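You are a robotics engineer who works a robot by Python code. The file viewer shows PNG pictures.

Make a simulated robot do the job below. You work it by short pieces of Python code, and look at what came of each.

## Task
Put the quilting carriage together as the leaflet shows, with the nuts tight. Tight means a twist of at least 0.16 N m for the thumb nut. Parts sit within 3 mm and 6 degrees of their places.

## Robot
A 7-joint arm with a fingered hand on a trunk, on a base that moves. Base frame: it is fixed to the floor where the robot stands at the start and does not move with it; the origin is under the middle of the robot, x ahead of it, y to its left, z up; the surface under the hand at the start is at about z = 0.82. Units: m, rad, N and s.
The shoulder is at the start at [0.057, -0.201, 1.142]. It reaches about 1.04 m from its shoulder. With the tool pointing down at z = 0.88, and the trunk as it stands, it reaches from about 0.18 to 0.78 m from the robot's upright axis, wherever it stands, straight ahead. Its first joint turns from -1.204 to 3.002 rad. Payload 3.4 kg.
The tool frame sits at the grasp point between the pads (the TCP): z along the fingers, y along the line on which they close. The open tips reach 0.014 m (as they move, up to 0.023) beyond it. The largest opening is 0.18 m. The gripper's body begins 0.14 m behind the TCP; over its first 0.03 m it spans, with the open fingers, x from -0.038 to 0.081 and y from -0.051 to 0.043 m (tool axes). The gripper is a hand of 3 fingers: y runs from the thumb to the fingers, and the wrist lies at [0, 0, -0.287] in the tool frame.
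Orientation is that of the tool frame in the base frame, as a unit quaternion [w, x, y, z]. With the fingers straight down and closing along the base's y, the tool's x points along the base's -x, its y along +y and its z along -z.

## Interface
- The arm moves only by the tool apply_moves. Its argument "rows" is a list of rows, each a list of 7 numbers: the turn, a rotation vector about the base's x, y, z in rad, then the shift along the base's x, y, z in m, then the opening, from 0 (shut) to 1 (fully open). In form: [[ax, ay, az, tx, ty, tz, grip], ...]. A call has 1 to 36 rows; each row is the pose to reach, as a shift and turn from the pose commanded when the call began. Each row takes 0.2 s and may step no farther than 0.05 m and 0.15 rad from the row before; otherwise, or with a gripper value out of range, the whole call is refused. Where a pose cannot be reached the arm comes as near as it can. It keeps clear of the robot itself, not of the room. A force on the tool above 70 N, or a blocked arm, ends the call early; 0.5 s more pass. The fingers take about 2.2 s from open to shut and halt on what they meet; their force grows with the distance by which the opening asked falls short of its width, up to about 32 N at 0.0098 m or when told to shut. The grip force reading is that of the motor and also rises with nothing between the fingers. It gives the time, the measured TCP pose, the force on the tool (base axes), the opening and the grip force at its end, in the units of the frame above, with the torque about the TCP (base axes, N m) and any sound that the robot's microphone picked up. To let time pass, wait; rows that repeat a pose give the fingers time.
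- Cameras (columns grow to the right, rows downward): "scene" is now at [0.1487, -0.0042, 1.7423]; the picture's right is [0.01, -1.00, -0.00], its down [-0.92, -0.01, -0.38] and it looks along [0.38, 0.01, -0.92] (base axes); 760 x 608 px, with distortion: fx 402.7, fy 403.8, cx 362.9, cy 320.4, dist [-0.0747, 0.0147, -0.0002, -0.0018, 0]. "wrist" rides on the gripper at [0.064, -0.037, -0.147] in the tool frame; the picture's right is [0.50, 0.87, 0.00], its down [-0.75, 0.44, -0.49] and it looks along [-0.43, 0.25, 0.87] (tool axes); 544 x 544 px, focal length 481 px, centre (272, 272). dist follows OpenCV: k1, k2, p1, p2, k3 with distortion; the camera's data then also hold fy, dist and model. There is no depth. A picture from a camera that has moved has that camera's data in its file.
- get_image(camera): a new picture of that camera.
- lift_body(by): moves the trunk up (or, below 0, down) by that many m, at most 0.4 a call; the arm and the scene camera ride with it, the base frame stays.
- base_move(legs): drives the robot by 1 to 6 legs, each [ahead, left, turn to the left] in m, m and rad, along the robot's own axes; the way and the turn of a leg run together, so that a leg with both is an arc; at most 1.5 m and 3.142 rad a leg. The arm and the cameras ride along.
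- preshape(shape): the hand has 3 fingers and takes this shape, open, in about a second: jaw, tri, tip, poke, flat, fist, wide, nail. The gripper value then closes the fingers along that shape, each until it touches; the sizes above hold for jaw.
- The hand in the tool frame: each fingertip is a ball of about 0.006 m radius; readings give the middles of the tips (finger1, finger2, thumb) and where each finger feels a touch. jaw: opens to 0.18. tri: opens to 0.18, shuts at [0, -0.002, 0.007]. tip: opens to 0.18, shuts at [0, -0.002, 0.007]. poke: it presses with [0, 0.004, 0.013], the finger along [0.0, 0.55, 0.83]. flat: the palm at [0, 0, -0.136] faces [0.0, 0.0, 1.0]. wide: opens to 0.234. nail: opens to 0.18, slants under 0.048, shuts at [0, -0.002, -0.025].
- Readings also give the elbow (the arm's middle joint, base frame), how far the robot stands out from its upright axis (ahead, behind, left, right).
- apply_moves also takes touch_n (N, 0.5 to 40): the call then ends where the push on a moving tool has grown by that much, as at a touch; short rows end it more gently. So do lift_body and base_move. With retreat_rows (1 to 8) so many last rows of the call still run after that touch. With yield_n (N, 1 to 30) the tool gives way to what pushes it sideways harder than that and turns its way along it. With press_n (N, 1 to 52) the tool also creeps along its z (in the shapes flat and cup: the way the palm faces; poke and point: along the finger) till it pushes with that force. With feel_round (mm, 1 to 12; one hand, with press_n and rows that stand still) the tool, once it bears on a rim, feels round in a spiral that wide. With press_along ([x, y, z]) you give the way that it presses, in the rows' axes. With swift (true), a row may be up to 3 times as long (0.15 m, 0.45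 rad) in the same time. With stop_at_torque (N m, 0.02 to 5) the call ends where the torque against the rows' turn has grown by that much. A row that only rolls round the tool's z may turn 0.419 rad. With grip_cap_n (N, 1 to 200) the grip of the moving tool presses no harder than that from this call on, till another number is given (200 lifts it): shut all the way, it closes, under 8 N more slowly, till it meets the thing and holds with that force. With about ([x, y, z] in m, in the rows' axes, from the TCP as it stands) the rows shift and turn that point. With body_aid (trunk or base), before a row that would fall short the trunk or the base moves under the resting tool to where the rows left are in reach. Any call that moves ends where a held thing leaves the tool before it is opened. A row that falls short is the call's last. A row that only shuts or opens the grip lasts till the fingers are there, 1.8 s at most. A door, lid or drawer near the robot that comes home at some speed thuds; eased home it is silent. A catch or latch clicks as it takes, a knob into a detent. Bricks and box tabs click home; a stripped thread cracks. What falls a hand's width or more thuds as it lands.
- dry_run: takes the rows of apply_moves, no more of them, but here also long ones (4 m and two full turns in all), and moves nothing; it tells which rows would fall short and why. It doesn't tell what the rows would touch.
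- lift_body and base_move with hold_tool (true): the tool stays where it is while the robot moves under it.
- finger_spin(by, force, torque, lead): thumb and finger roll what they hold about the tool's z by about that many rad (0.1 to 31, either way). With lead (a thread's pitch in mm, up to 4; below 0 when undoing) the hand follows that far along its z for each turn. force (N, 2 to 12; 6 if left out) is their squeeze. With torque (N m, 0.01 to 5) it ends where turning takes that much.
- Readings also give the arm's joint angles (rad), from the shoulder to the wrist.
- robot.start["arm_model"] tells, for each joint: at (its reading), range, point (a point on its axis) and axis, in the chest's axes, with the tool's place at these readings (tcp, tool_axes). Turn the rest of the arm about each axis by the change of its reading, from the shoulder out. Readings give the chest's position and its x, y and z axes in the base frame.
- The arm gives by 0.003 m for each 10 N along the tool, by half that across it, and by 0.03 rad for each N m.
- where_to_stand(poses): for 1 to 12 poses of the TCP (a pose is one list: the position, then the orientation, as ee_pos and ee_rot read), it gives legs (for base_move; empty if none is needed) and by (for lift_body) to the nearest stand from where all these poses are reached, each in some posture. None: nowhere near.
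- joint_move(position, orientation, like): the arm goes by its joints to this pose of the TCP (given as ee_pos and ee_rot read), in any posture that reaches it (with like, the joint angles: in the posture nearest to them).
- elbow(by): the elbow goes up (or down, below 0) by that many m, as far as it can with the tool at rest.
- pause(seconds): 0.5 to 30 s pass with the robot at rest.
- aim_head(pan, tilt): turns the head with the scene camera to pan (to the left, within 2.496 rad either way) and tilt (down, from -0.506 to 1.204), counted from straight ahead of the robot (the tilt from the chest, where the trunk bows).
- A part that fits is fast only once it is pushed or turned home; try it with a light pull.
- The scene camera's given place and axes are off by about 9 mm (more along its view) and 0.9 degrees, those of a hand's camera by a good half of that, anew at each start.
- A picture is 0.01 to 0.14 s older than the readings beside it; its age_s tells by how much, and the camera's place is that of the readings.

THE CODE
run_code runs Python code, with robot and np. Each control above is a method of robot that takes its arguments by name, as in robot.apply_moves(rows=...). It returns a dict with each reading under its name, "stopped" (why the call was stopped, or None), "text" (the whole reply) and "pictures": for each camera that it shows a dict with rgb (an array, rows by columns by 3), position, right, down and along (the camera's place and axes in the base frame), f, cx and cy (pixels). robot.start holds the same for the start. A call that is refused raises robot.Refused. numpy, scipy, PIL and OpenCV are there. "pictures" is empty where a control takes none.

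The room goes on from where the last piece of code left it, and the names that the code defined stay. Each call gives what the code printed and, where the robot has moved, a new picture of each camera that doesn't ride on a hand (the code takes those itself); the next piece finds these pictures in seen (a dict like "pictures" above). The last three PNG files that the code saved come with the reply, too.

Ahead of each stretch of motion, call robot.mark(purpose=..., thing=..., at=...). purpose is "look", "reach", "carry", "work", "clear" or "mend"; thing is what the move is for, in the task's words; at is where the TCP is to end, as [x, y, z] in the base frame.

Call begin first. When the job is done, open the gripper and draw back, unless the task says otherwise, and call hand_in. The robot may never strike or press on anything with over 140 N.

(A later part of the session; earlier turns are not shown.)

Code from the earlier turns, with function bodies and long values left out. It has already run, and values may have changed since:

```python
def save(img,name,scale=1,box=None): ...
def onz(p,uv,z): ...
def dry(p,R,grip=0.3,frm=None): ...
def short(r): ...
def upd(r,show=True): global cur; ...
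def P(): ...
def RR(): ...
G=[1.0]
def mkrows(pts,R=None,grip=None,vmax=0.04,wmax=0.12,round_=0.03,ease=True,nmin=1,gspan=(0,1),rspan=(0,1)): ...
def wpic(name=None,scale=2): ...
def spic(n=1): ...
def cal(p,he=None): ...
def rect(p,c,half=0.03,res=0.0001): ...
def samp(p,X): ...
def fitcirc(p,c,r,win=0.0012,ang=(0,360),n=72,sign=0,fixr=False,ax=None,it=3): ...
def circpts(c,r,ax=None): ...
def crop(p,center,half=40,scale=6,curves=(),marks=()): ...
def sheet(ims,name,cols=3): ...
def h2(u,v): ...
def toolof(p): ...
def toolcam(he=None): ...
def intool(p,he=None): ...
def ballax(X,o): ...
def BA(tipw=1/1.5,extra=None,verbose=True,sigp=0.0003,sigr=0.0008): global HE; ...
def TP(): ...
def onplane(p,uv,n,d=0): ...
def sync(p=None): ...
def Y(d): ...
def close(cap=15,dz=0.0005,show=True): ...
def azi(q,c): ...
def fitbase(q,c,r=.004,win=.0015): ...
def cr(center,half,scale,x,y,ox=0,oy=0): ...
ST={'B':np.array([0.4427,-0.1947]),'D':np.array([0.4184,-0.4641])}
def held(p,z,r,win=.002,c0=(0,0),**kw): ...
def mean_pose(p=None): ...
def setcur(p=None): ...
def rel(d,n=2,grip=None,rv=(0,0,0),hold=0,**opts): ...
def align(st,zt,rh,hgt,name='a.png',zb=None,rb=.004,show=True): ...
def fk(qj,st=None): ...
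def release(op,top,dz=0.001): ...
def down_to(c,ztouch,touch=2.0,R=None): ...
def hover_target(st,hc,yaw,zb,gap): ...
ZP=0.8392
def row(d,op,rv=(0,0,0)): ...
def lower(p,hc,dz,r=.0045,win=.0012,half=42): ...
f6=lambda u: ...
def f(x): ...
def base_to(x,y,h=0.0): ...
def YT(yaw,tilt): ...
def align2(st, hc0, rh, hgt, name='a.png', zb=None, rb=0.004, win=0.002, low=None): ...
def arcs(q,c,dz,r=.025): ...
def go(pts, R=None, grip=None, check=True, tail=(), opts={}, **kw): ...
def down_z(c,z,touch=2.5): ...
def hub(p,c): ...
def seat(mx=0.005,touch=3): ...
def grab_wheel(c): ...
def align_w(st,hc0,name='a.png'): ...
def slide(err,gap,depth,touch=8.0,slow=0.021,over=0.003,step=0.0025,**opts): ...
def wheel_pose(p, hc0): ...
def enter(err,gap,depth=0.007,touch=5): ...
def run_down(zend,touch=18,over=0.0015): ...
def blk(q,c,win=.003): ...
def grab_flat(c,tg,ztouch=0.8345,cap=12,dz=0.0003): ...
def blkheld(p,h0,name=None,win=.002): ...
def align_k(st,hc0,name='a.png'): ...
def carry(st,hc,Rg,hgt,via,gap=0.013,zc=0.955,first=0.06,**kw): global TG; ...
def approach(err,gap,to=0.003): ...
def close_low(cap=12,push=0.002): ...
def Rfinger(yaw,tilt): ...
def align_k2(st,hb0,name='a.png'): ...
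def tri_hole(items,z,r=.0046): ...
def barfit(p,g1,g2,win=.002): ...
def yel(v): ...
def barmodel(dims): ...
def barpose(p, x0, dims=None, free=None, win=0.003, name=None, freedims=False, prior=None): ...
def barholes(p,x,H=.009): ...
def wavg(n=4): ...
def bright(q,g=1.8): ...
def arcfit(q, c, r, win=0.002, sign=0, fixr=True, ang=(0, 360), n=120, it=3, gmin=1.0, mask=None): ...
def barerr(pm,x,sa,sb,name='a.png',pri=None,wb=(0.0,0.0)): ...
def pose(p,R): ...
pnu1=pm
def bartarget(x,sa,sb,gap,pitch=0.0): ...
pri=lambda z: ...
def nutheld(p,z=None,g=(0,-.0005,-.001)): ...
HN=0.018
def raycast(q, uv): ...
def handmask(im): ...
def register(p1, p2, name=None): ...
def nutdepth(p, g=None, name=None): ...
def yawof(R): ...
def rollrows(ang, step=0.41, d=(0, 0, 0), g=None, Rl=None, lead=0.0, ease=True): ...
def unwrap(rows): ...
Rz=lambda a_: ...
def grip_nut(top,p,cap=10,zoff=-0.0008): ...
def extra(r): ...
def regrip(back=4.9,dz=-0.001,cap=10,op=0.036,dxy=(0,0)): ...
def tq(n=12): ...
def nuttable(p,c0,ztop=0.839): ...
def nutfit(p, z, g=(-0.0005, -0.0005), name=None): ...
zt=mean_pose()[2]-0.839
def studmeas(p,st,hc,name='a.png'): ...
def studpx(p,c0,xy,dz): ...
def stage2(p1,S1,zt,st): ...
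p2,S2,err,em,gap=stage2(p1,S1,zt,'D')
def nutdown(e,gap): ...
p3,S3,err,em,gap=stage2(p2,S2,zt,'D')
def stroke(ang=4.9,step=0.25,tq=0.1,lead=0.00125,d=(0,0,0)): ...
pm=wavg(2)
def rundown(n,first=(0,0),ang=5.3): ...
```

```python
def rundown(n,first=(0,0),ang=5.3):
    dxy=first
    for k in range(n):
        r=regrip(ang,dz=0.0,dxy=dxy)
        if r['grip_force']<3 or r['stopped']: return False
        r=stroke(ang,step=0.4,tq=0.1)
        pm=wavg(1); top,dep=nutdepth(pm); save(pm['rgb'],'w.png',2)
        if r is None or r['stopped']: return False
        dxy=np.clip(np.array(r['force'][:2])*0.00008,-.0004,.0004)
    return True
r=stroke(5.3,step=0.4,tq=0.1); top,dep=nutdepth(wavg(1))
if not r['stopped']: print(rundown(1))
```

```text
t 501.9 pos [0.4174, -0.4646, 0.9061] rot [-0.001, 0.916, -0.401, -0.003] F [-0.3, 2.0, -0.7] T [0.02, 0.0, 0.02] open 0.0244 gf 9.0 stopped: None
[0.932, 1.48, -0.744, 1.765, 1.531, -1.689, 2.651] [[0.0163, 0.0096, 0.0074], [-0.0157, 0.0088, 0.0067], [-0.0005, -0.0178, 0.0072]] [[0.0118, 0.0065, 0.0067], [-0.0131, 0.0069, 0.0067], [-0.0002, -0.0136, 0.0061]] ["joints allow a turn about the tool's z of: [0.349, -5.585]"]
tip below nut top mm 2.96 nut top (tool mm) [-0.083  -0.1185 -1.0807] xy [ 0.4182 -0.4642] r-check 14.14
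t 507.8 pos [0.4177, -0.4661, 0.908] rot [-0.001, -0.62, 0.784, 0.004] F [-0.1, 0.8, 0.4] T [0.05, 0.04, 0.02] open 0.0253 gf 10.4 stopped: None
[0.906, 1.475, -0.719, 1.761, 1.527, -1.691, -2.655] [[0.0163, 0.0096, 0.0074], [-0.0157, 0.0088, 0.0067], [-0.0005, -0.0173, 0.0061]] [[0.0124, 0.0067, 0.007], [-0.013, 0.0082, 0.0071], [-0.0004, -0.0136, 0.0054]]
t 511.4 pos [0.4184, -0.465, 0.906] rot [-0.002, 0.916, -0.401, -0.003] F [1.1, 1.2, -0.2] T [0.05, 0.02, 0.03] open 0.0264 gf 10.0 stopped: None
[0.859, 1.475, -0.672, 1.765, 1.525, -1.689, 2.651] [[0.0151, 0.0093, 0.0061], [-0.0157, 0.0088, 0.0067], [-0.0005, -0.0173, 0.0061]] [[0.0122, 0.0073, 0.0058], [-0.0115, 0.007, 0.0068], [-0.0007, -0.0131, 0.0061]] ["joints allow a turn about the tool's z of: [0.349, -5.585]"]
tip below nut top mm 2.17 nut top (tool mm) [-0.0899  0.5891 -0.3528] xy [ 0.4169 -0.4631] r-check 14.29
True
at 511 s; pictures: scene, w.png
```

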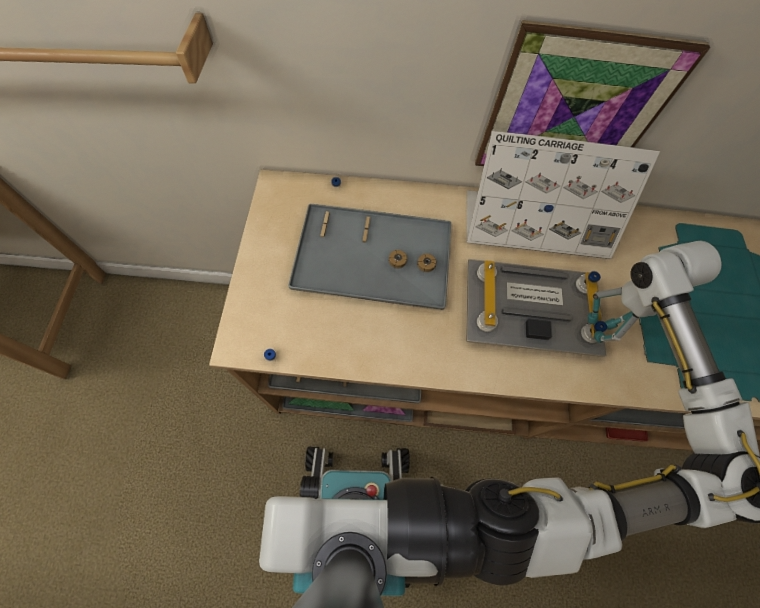

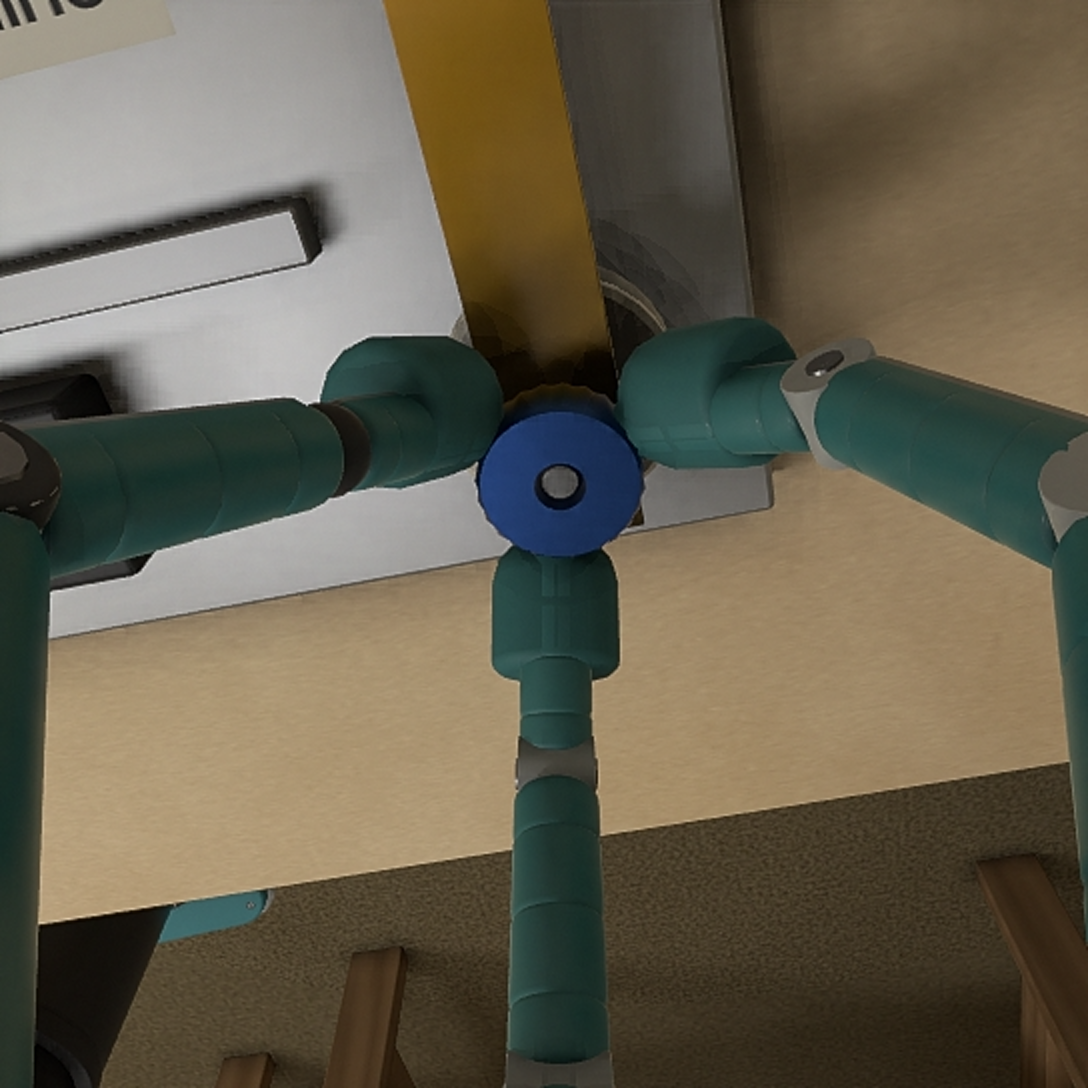

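```python
r=regrip(5.3,dz=0.0,dxy=(0.0001,0.0001))
r=stroke(5.3,step=0.2,tq=0.1)
pm=wavg(2); top,dep=nutdepth(pm); save(pm['rgb'],'w.png',2)
```

```text
t 517.5 pos [0.4192, -0.4642, 0.9054] rot [-0.001, -0.619, 0.785, 0.003] F [0.0, 1.4, 0.2] T [0.02, -0.01, 0.01] open 0.0239 gf 8.3 stopped: None
[0.902, 1.473, -0.724, 1.759, 1.522, -1.682, -2.653] [[0.0157, 0.009, 0.0072], [-0.0168, 0.0097, 0.0072], [0.0001, -0.0159, 0.0074]] [[0.0123, 0.0073, 0.0064], [-0.0137, 0.0082, 0.0078], [-0.0007, -0.0117, 0.007]]
t 523.0 pos [0.4179, -0.4638, 0.9041] rot [-0.002, 1.0, 0.003, -0.005] F [0.2, 0.9, 0.8] T [0.01, 0.03, 0.07] open 0.0231 gf 10.4 stopped: stopped in row 25: the torque grew by the amount asked; the commanded pose is now the measured one
[0.834, 1.457, -0.654, 1.759, 1.508, -1.696, 1.82] [[0.0155, 0.0076, 0.0074], [-0.0168, 0.0097, 0.0072], [0.0001, -0.0159, 0.0074]] [[0.0121, 0.0074, 0.007], [-0.0127, 0.0095, 0.0061], [-0.0005, -0.0125, 0.0078]] ["joints allow a turn about the tool's z of: [1.222, -4.712]", 'stopped in row 25: the torque grew by the amount asked; the commanded pose is now the measured one']
tip below nut top mm 1.24 nut top (tool mm) [-0.8266  1.2528 -1.7788] xy [ 0.4181 -0.4634] r-check 13.71
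at 523 s; pictures: scene, w.png
```

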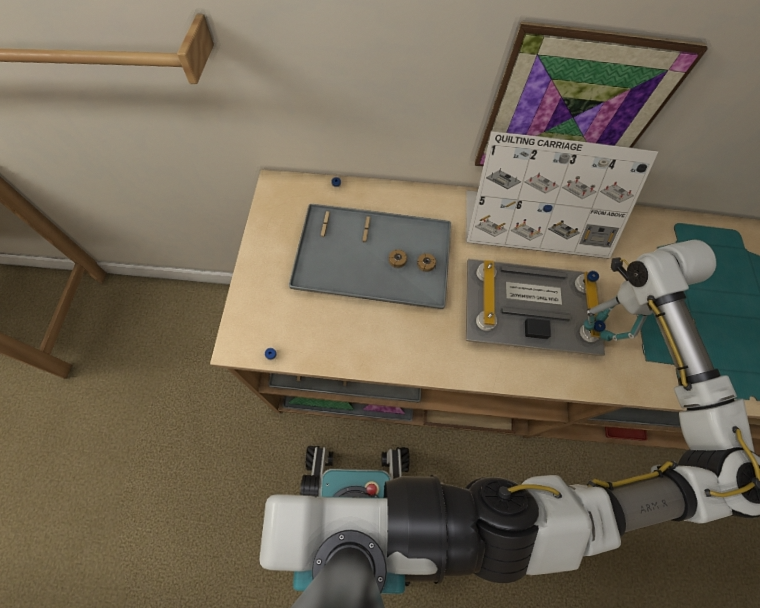

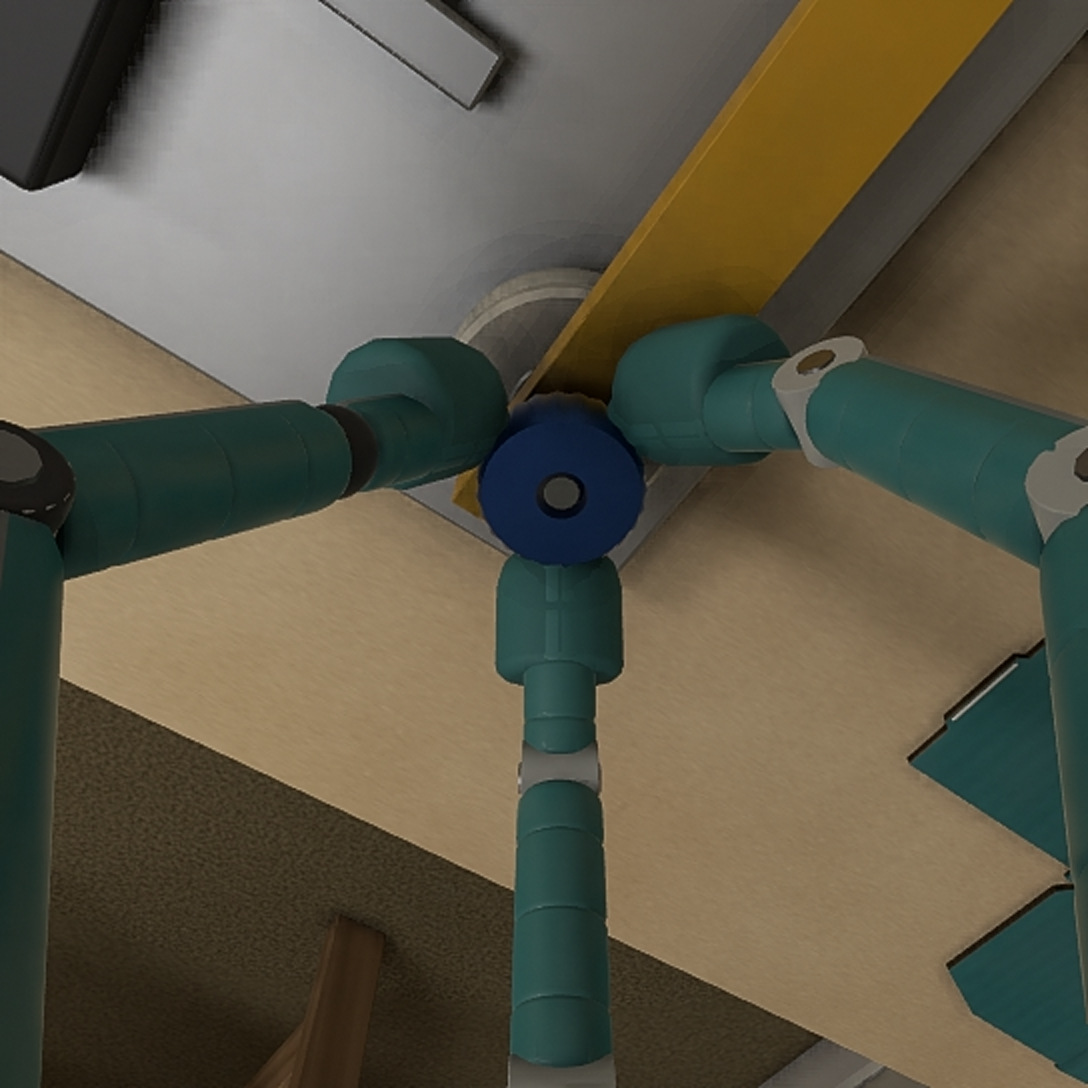

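```python
def tighten(grow=0.14,mx=0.5,cap=20):
    y0=yawof(RR()); rows=[[0,0,0,0,0,0,0.0]]+rollrows(mx,step=0.04,ease=False)
    r=upd(robot.apply_moves(rows=rows,stop_at_torque=grow,grip_cap_n=cap)); print(r['joint angles'],r['fingertips'],r.get('touch'),extra(r),'turned',np.radians((y0-yawof(RR())+180)%360-180)); return r
r=tighten(0.14)
pm=wavg(2); top,dep=nutdepth(pm)
```

```text
t 524.9 pos [0.4182, -0.4629, 0.9044] rot [-0.002, 0.998, -0.068, -0.006] F [0.9, 1.4, -0.8] T [-0.05, 0.01, 0.23] open 0.0239 gf 19.6 stopped: stopped in row 6: the torque grew by the amount asked; the commanded pose is now the measured one
[0.831, 1.456, -0.651, 1.759, 1.508, -1.698, 1.965] [[0.0155, 0.0076, 0.0074], [-0.0163, 0.0101, 0.0076], [-0.0003, -0.0143, 0.0059]] [[0.0117, 0.007, 0.0072], [-0.0137, 0.009, 0.0071], [-0.0002, -0.012, 0.0063]] ["joints allow a turn about the tool's z of: [1.047, -4.887]", 'stopped in row 6: the torque grew by the amount asked; the commanded pose is now the measured one'] turned 0.14206292824571443
tip below nut top mm 1.23 nut top (tool mm) [-0.8014  2.2209 -1.6163] xy [ 0.4173 -0.4644] r-check 13.72
at 525 s; pictures: scene
```

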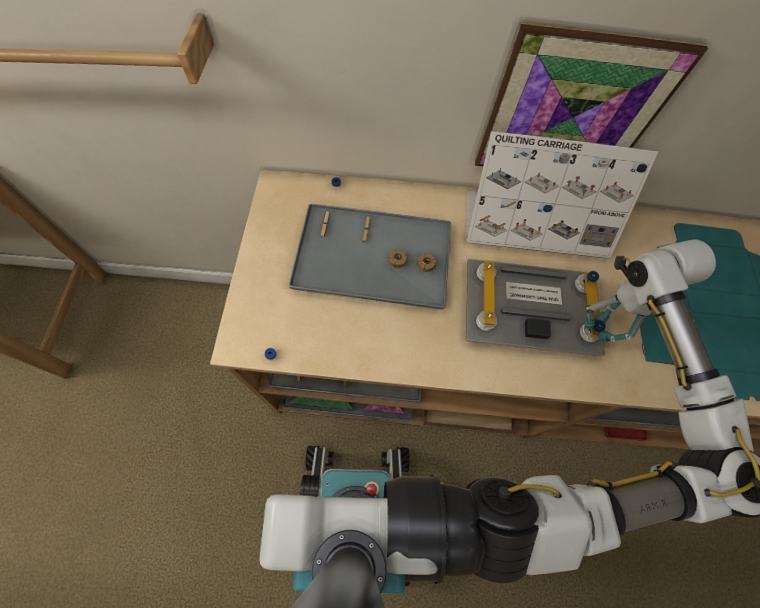

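```python
r=upd(robot.pause(seconds=0.5)); print(extra(r))
```

```text
t 525.4 pos [0.4182, -0.4629, 0.9044] rot [-0.001, 0.998, -0.068, -0.006] F [0.2, 1.6, 0.5] T [-0.03, 0.0, 0.23] open 0.0239 gf 19.7 stopped: None
['mean force: [0.19, 1.93, -0.15]']
at 525 s; pictures: scene
```

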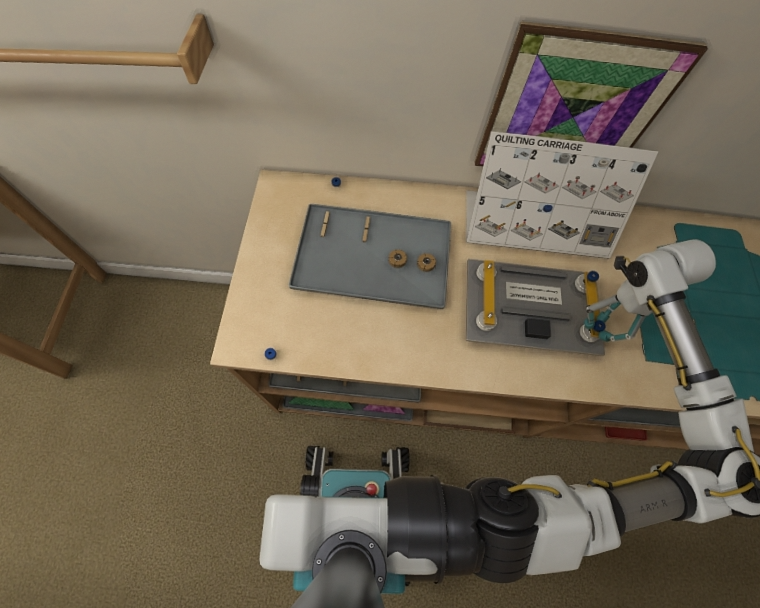

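```python
robot.mark(purpose='clear',thing='blue thumb nut',at=[0.418,-0.463,0.95])
g=0.042/0.18
r=upd(robot.apply_moves(rows=[[0,0,0,0,0,0,g],[0,0,0.02,0,0,0.001,g]])); G[0]=g; print(r.get('touch'))
pD=wavg(2); nutdepth(pD)
assert not r.get('touch')
q=cal(pnu1); n3=onz(q,np.array([h2(620,888)]),0.839); print(n3)
TG=np.array([0.350,0.344,0.868])
robot.mark(purpose='reach',thing='blue thumb nut',at=[0.350,0.344,0.8388])
setcur(); p0=P()
r=go([p0+[0,0,0.05],(0.45,-0.12,0.955),(0.43,0.12,0.94),np.r_[TG[:2],0.905],TG],Y(-45),g,round_=0.04,vmax=0.047,wmax=0.14,rspan=(0.0,0.92),tail=(0.005,0.003)); print(r['joint angles'])
pm=wavg(2); save(pm['rgb'],'w.png',2); c=nuttable(pm,TG)
```

```text
t 527.0 pos [0.4174, -0.4621, 0.9038] rot [-0.002, 0.998, -0.064, -0.006] F [0.4, -0.1, 0.4] T [0.0, 0.01, 0.02] open 0.0407 gf 0.0 stopped: None
None
tip below nut top mm 1.44 nut top (tool mm) [ 0.3015  1.2672 -1.3297] xy [ 0.4176 -0.4634] r-check 13.61
[0.3472 0.3485 0.839 ]
t 532.8 pos [0.3501, 0.3429, 0.8676] rot [-0.001, 0.38, 0.925, 0.002] F [0.5, 0.2, 0.1] T [-0.02, -0.01, 0.0] open 0.0407 gf 0.0 stopped: None
   off target mm [ 0.1 -1.1 -0.4]
[1.522, -0.038, -1.55, 1.876, 1.452, -1.634, 1.119]
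nut [0.3488 0.3447 0.8395] 4.23 0.45 [ 1.3523 -0.76   29.0629]
at 533 s; pictures: scene, w.png
```

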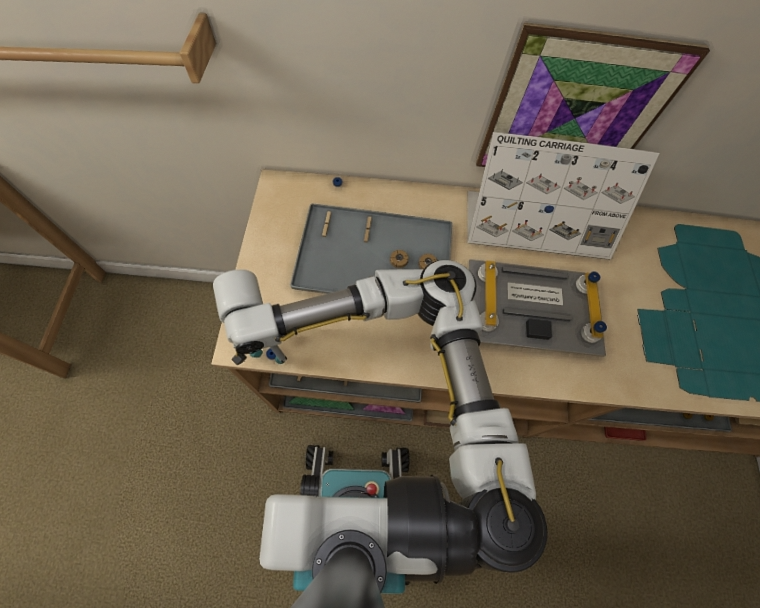

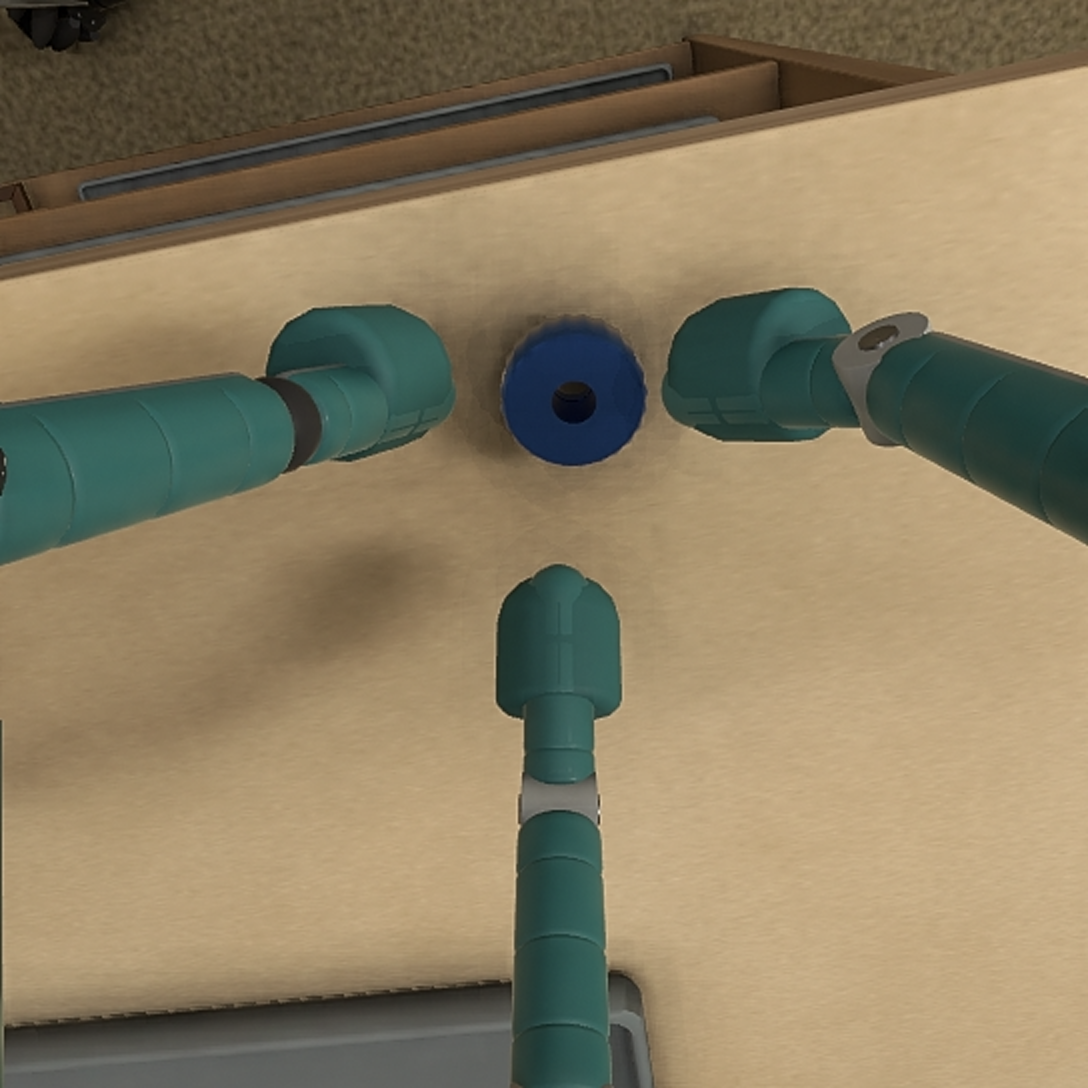

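```python
t,R=toolof(pm); zt_=mean_pose()[2]-0.839
c0=onz(cal(pm),np.array([h2(573,403)]),t[2]-zt_); hc=nutfit(pm,zt_,g=(R.T@(c0-t))[:2]); c=t+R@hc; print(c0,c)
r=down_z(c,0.8388)
r=upd(robot.apply_moves(rows=[[0,0,0,0,0,0,0.0]]*3,grip_cap_n=10)); G[0]=0.0; print(r['fingertips'],r.get('touch'))
pm=wavg(3); zt=mean_pose()[2]-0.839; print(zt); hc=nutfit(pm,zt,name='a.png')
```

```text
hole [ 4.7872  1.135  29.0654] r 4.31 0.05
[0.3478 0.3483 0.8395] [0.3477 0.3484 0.8395]
t 534.9 pos [0.3465, 0.3489, 0.8382] rot [-0.001, 0.38, 0.925, 0.001] F [-0.4, 0.3, -0.1] T [-0.04, 0.03, 0.0] open 0.0407 gf 0.1 stopped: None
t 536.4 pos [0.3466, 0.3488, 0.8377] rot [-0.001, 0.38, 0.925, 0.002] F [0.3, 0.5, -0.4] T [-0.01, 0.0, 0.0] open 0.0241 gf 6.8 stopped: None
[[0.0157, 0.0089, 0.0069], [-0.0162, 0.0108, 0.0073], [-0.0001, -0.0172, 0.0071]] [[0.0121, 0.0066, 0.0062], [-0.0129, 0.0074, 0.0067], [-0.0005, -0.013, 0.0072]]
-0.0010319767823183668
hole [ 0.3116  0.6269 -1.032 ] r 4.31 0.05
at 536 s; pictures: scene, a.png
```

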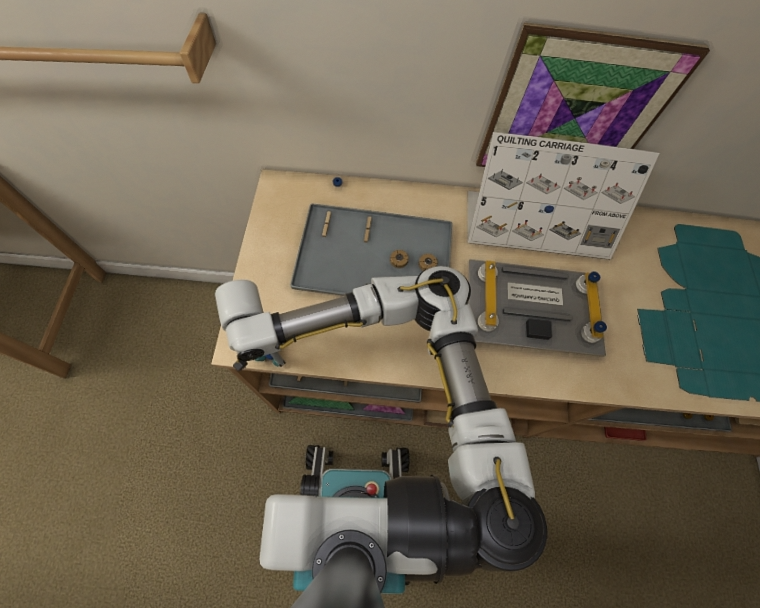

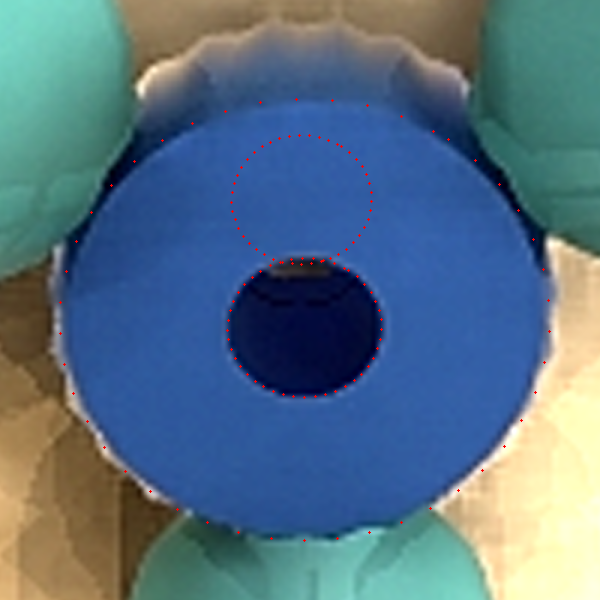

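```python
robot.mark(purpose='carry',thing='blue thumb nut',at=[float(ST['B'][0]),float(ST['B'][1]),0.91])
setcur()
r=carry('B',hc,Y(105),HN,[(0.44,0.1,0.945)],gap=0.019,zc=0.958,first=0.055,wmax=0.14)
print(r['joint angles'],r['fingertips'],r.get('touch'))
pm=wavg(); save(pm['rgb'],'w.png',2); hc=nutfit(pm,zt); ch,c0,nb,dz=studmeas(pm,'B',hc)
```

```text
t 542.9 pos [0.4446, -0.1965, 0.9404] rot [0.002, 0.792, -0.61, 0.002] F [-0.3, -0.5, -0.4] T [0.0, -0.01, 0.01] open 0.023 gf 7.1 stopped: None
   off target mm [ 1.3751 -2.2632  0.232 ]
[1.492, 1.196, -1.269, 2.161, 1.602, -1.738, -2.445] [[0.0152, 0.0087, 0.006], [-0.0161, 0.0093, 0.0074], [0.0006, -0.0179, 0.0083]] [[0.0122, 0.0068, 0.0069], [-0.0133, 0.0066, 0.0065], [0.0007, -0.0142, 0.0085]]
hole [ 0.1306 -0.4849 -1.032 ] r 4.27 0.04
bar hole [ 0.4422 -0.1945  0.8875] 0.18 map [ 0.4425 -0.194   0.8875] nut bottom [ 0.4447 -0.1952  0.924 ]
at 543 s; pictures: scene, w.png, a.png
```

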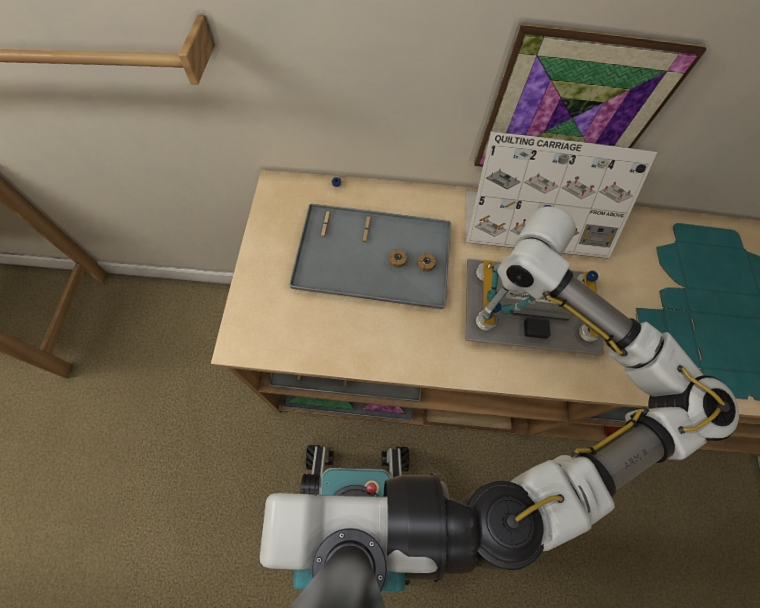

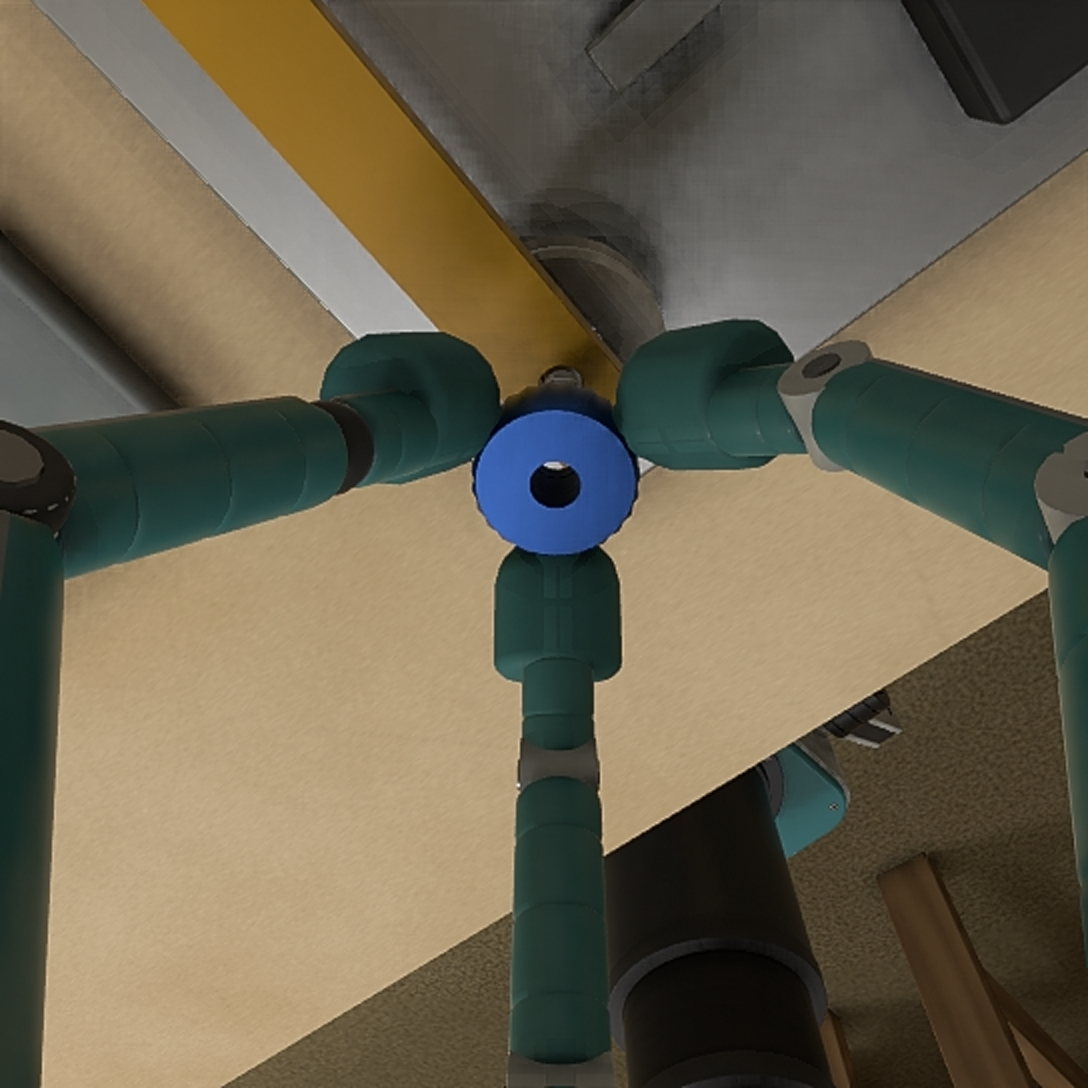

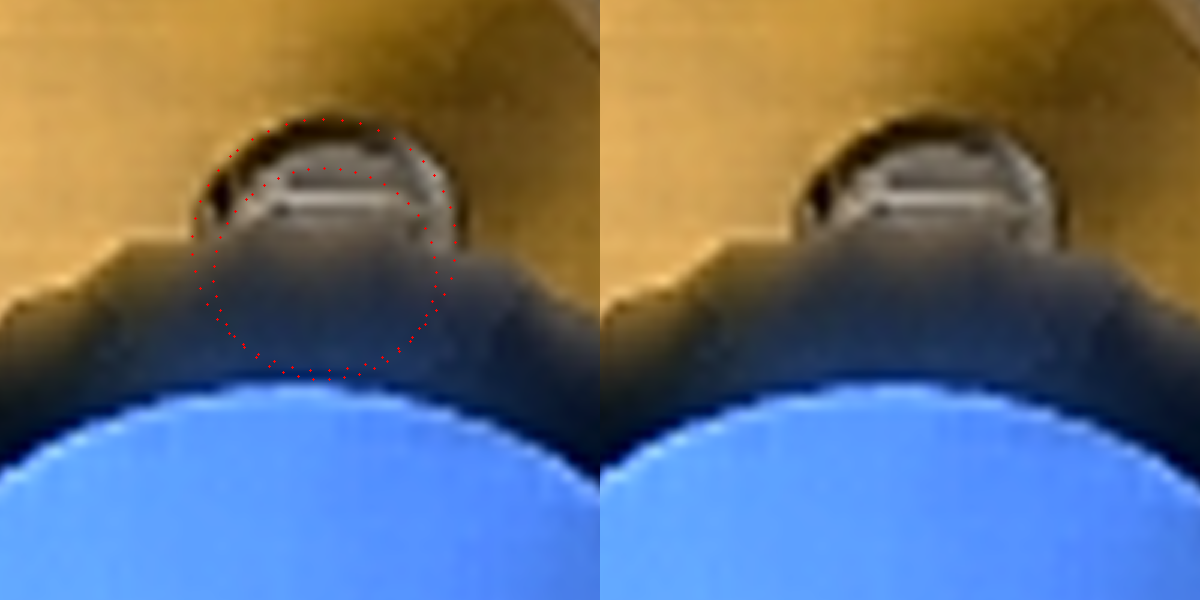

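```python
CEN=sum(ST.values())/4; DD=(ST['A']-ST['B']); DD=DD/np.linalg.norm(DD); NN=np.array([-DD[1],DD[0]])
X=onz(cal(pm),np.array([h2(1000,212),h2(880,300),h2(200,175),h2(320,300)]),ZP); print((X[:,:2]-CEN)@DD,(X[:,:2]-CEN)@NN)
PL=abs((X[:2,:2]-CEN)@DD).mean(); PW=abs((X[2:,:2]-CEN)@NN).mean()
raycast0=raycast
def raycast(q,uv):
    out,ids=raycast0(q,uv); Xp=onz(q,uv,ZP); l=(Xp[:,:2]-CEN)@DD; w=(Xp[:,:2]-CEN)@NN; cl=(q['position'][:2]-CEN)@DD; cw=(q['position'][:2]-CEN)@NN
    m=(ids==0)&(((abs(abs(l)-PL)<.0025)&(abs(w)<PW)&(cl*np.sign(l)<PL))|((abs(abs(w)-PW)<.0025)&(abs(l)<PL)&(cw*np.sign(w)<PW))); out[m]=Xp[m]; ids[m]=3
    return out,ids
S1=studpx(pm,c0,(336,238),dz); p1=pm; print(S1,c0)
err=(S1-nb)[:2]; gap=nb[2]-S1[2]; print(err,gap)
r=approach(err,gap,to=0.0035)
p2,S2,err,em,gap=stage2(p1,S1,zt,'B')
```

```text
[-0.1191 -0.1192  0.0136 -0.0264] [0.0333 0.0673 0.1791 0.1788]
[ 0.4421 -0.1951  0.9045] [ 0.4425 -0.194   0.8875]
[-0.0027  0.0002] 0.019530861987587134
t 544.2 pos [0.442, -0.195, 0.9259] rot [0.002, 0.792, -0.61, 0.002] F [0.2, 0.0, -0.3] T [0.06, 0.0, 0.01] open 0.0226 gf 6.6 stopped: None
register d mm [ 0.1002  0.2017 -2.2331] n [278 108 601] res 0.05 sd [0.0301 0.0253 0.0791]
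hole [ 0.4676 -0.0826 -1.032 ] r 4.28 0.05
err [-0.0736  0.3519] gap 3.9598001379244074 map [0.4751 0.6599]
at 544 s; pictures: scene, b.png
```

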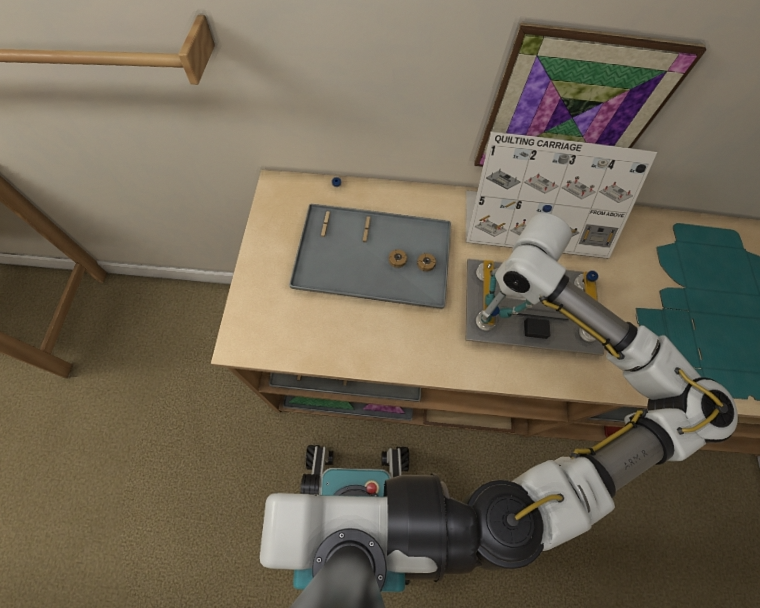

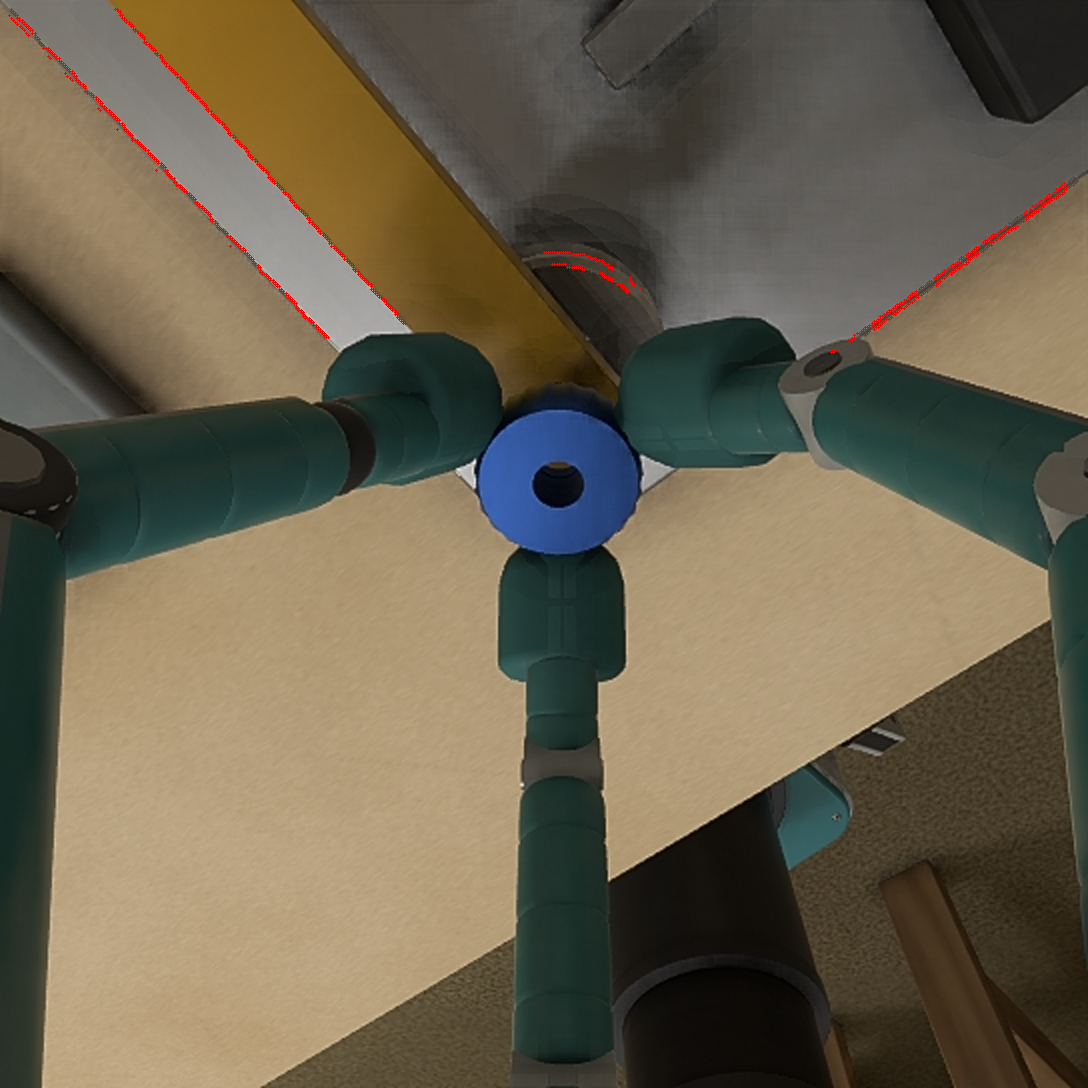

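```python
r=nutdown(0.75*err+0.25*em,gap)
p3,S3,err,em,gap=stage2(p2,S2,zt,'B'); top,dep=nutdepth(p3)
if r['stopped'] and 0.0052<dep<0.0072 and gap<-0.010:
    robot.mark(purpose='work',thing='blue thumb nut',at=[float(ST['B'][0]),float(ST['B'][1]),0.9055])
    f=np.clip(np.array(r['force'][:2])*0.0001,-.0003,.0003)
    r=stroke(5.1,step=0.35,tq=0.1,d=(f[0],f[1],-0.0004))
    pm=wavg(2); top,dep=nutdepth(pm); save(pm['rgb'],'w.png',2)
```

```text
t 547.2 pos [0.4425, -0.1952, 0.9097] rot [0.002, 0.792, -0.61, 0.002] F [-0.3, -2.8, 0.1] T [-0.01, -0.01, -0.04] open 0.024 gf 8.3 stopped: stopped in row 12: the force on the tool changed by as much as was asked; the commanded pose now lies on the row's line, as far along as the tool got
[[0.0163, 0.0092, 0.007], [-0.0148, 0.0096, 0.0064], [0.0001, -0.0175, 0.0076]] [[0.0114, 0.0071, 0.0071], [-0.013, 0.007, 0.0063], [0.0004, -0.0139, 0.0068]] ["joints allow a turn about the tool's z of: [5.411, -0.524]", "stopped in row 12: the force on the tool changed by as much as was asked; the commanded pose now lies on the row's line, as far along as the tool got"]
register d mm [1.4401 0.2201 2.0455] n [283 122 559] res 0.06 sd [0.029  0.0253 0.0725]
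hole [ 0.4862  0.0615 -1.032 ] r 4.26 0.02
err [-0.1702  0.2922] gap -10.629099034064726 map [-0.4836  0.6466]
tip below nut top mm 6.18 nut top (tool mm) [ 0.1267  0.2613 -0.2048] xy [ 0.4434 -0.1946] r-check 14.08
t 550.9 pos [0.4423, -0.1949, 0.9093] rot [-0.003, 0.998, -0.061, -0.001] F [0.0, 0.1, 1.3] T [0.0, 0.0, 0.07] open 0.0231 gf 7.0 stopped: None
[1.375, 1.201, -1.23, 2.168, 1.539, -1.696, 2.641] [[0.0163, 0.0092, 0.007], [-0.0159, 0.0086, 0.0066], [0.0001, -0.0175, 0.0076]] [[0.0115, 0.0073, 0.0068], [-0.0119, 0.0074, 0.0067], [-0.0001, -0.0132, 0.0076]] ["joints allow a turn about the tool's z of: [0.349, -5.585]"]
tip below nut top mm 5.37 nut top (tool mm) [ 0.3717  0.5249 -0.4068] xy [ 0.4413 -0.1947] r-check 13.89
at 551 s; pictures: scene, b.png, w.png
```

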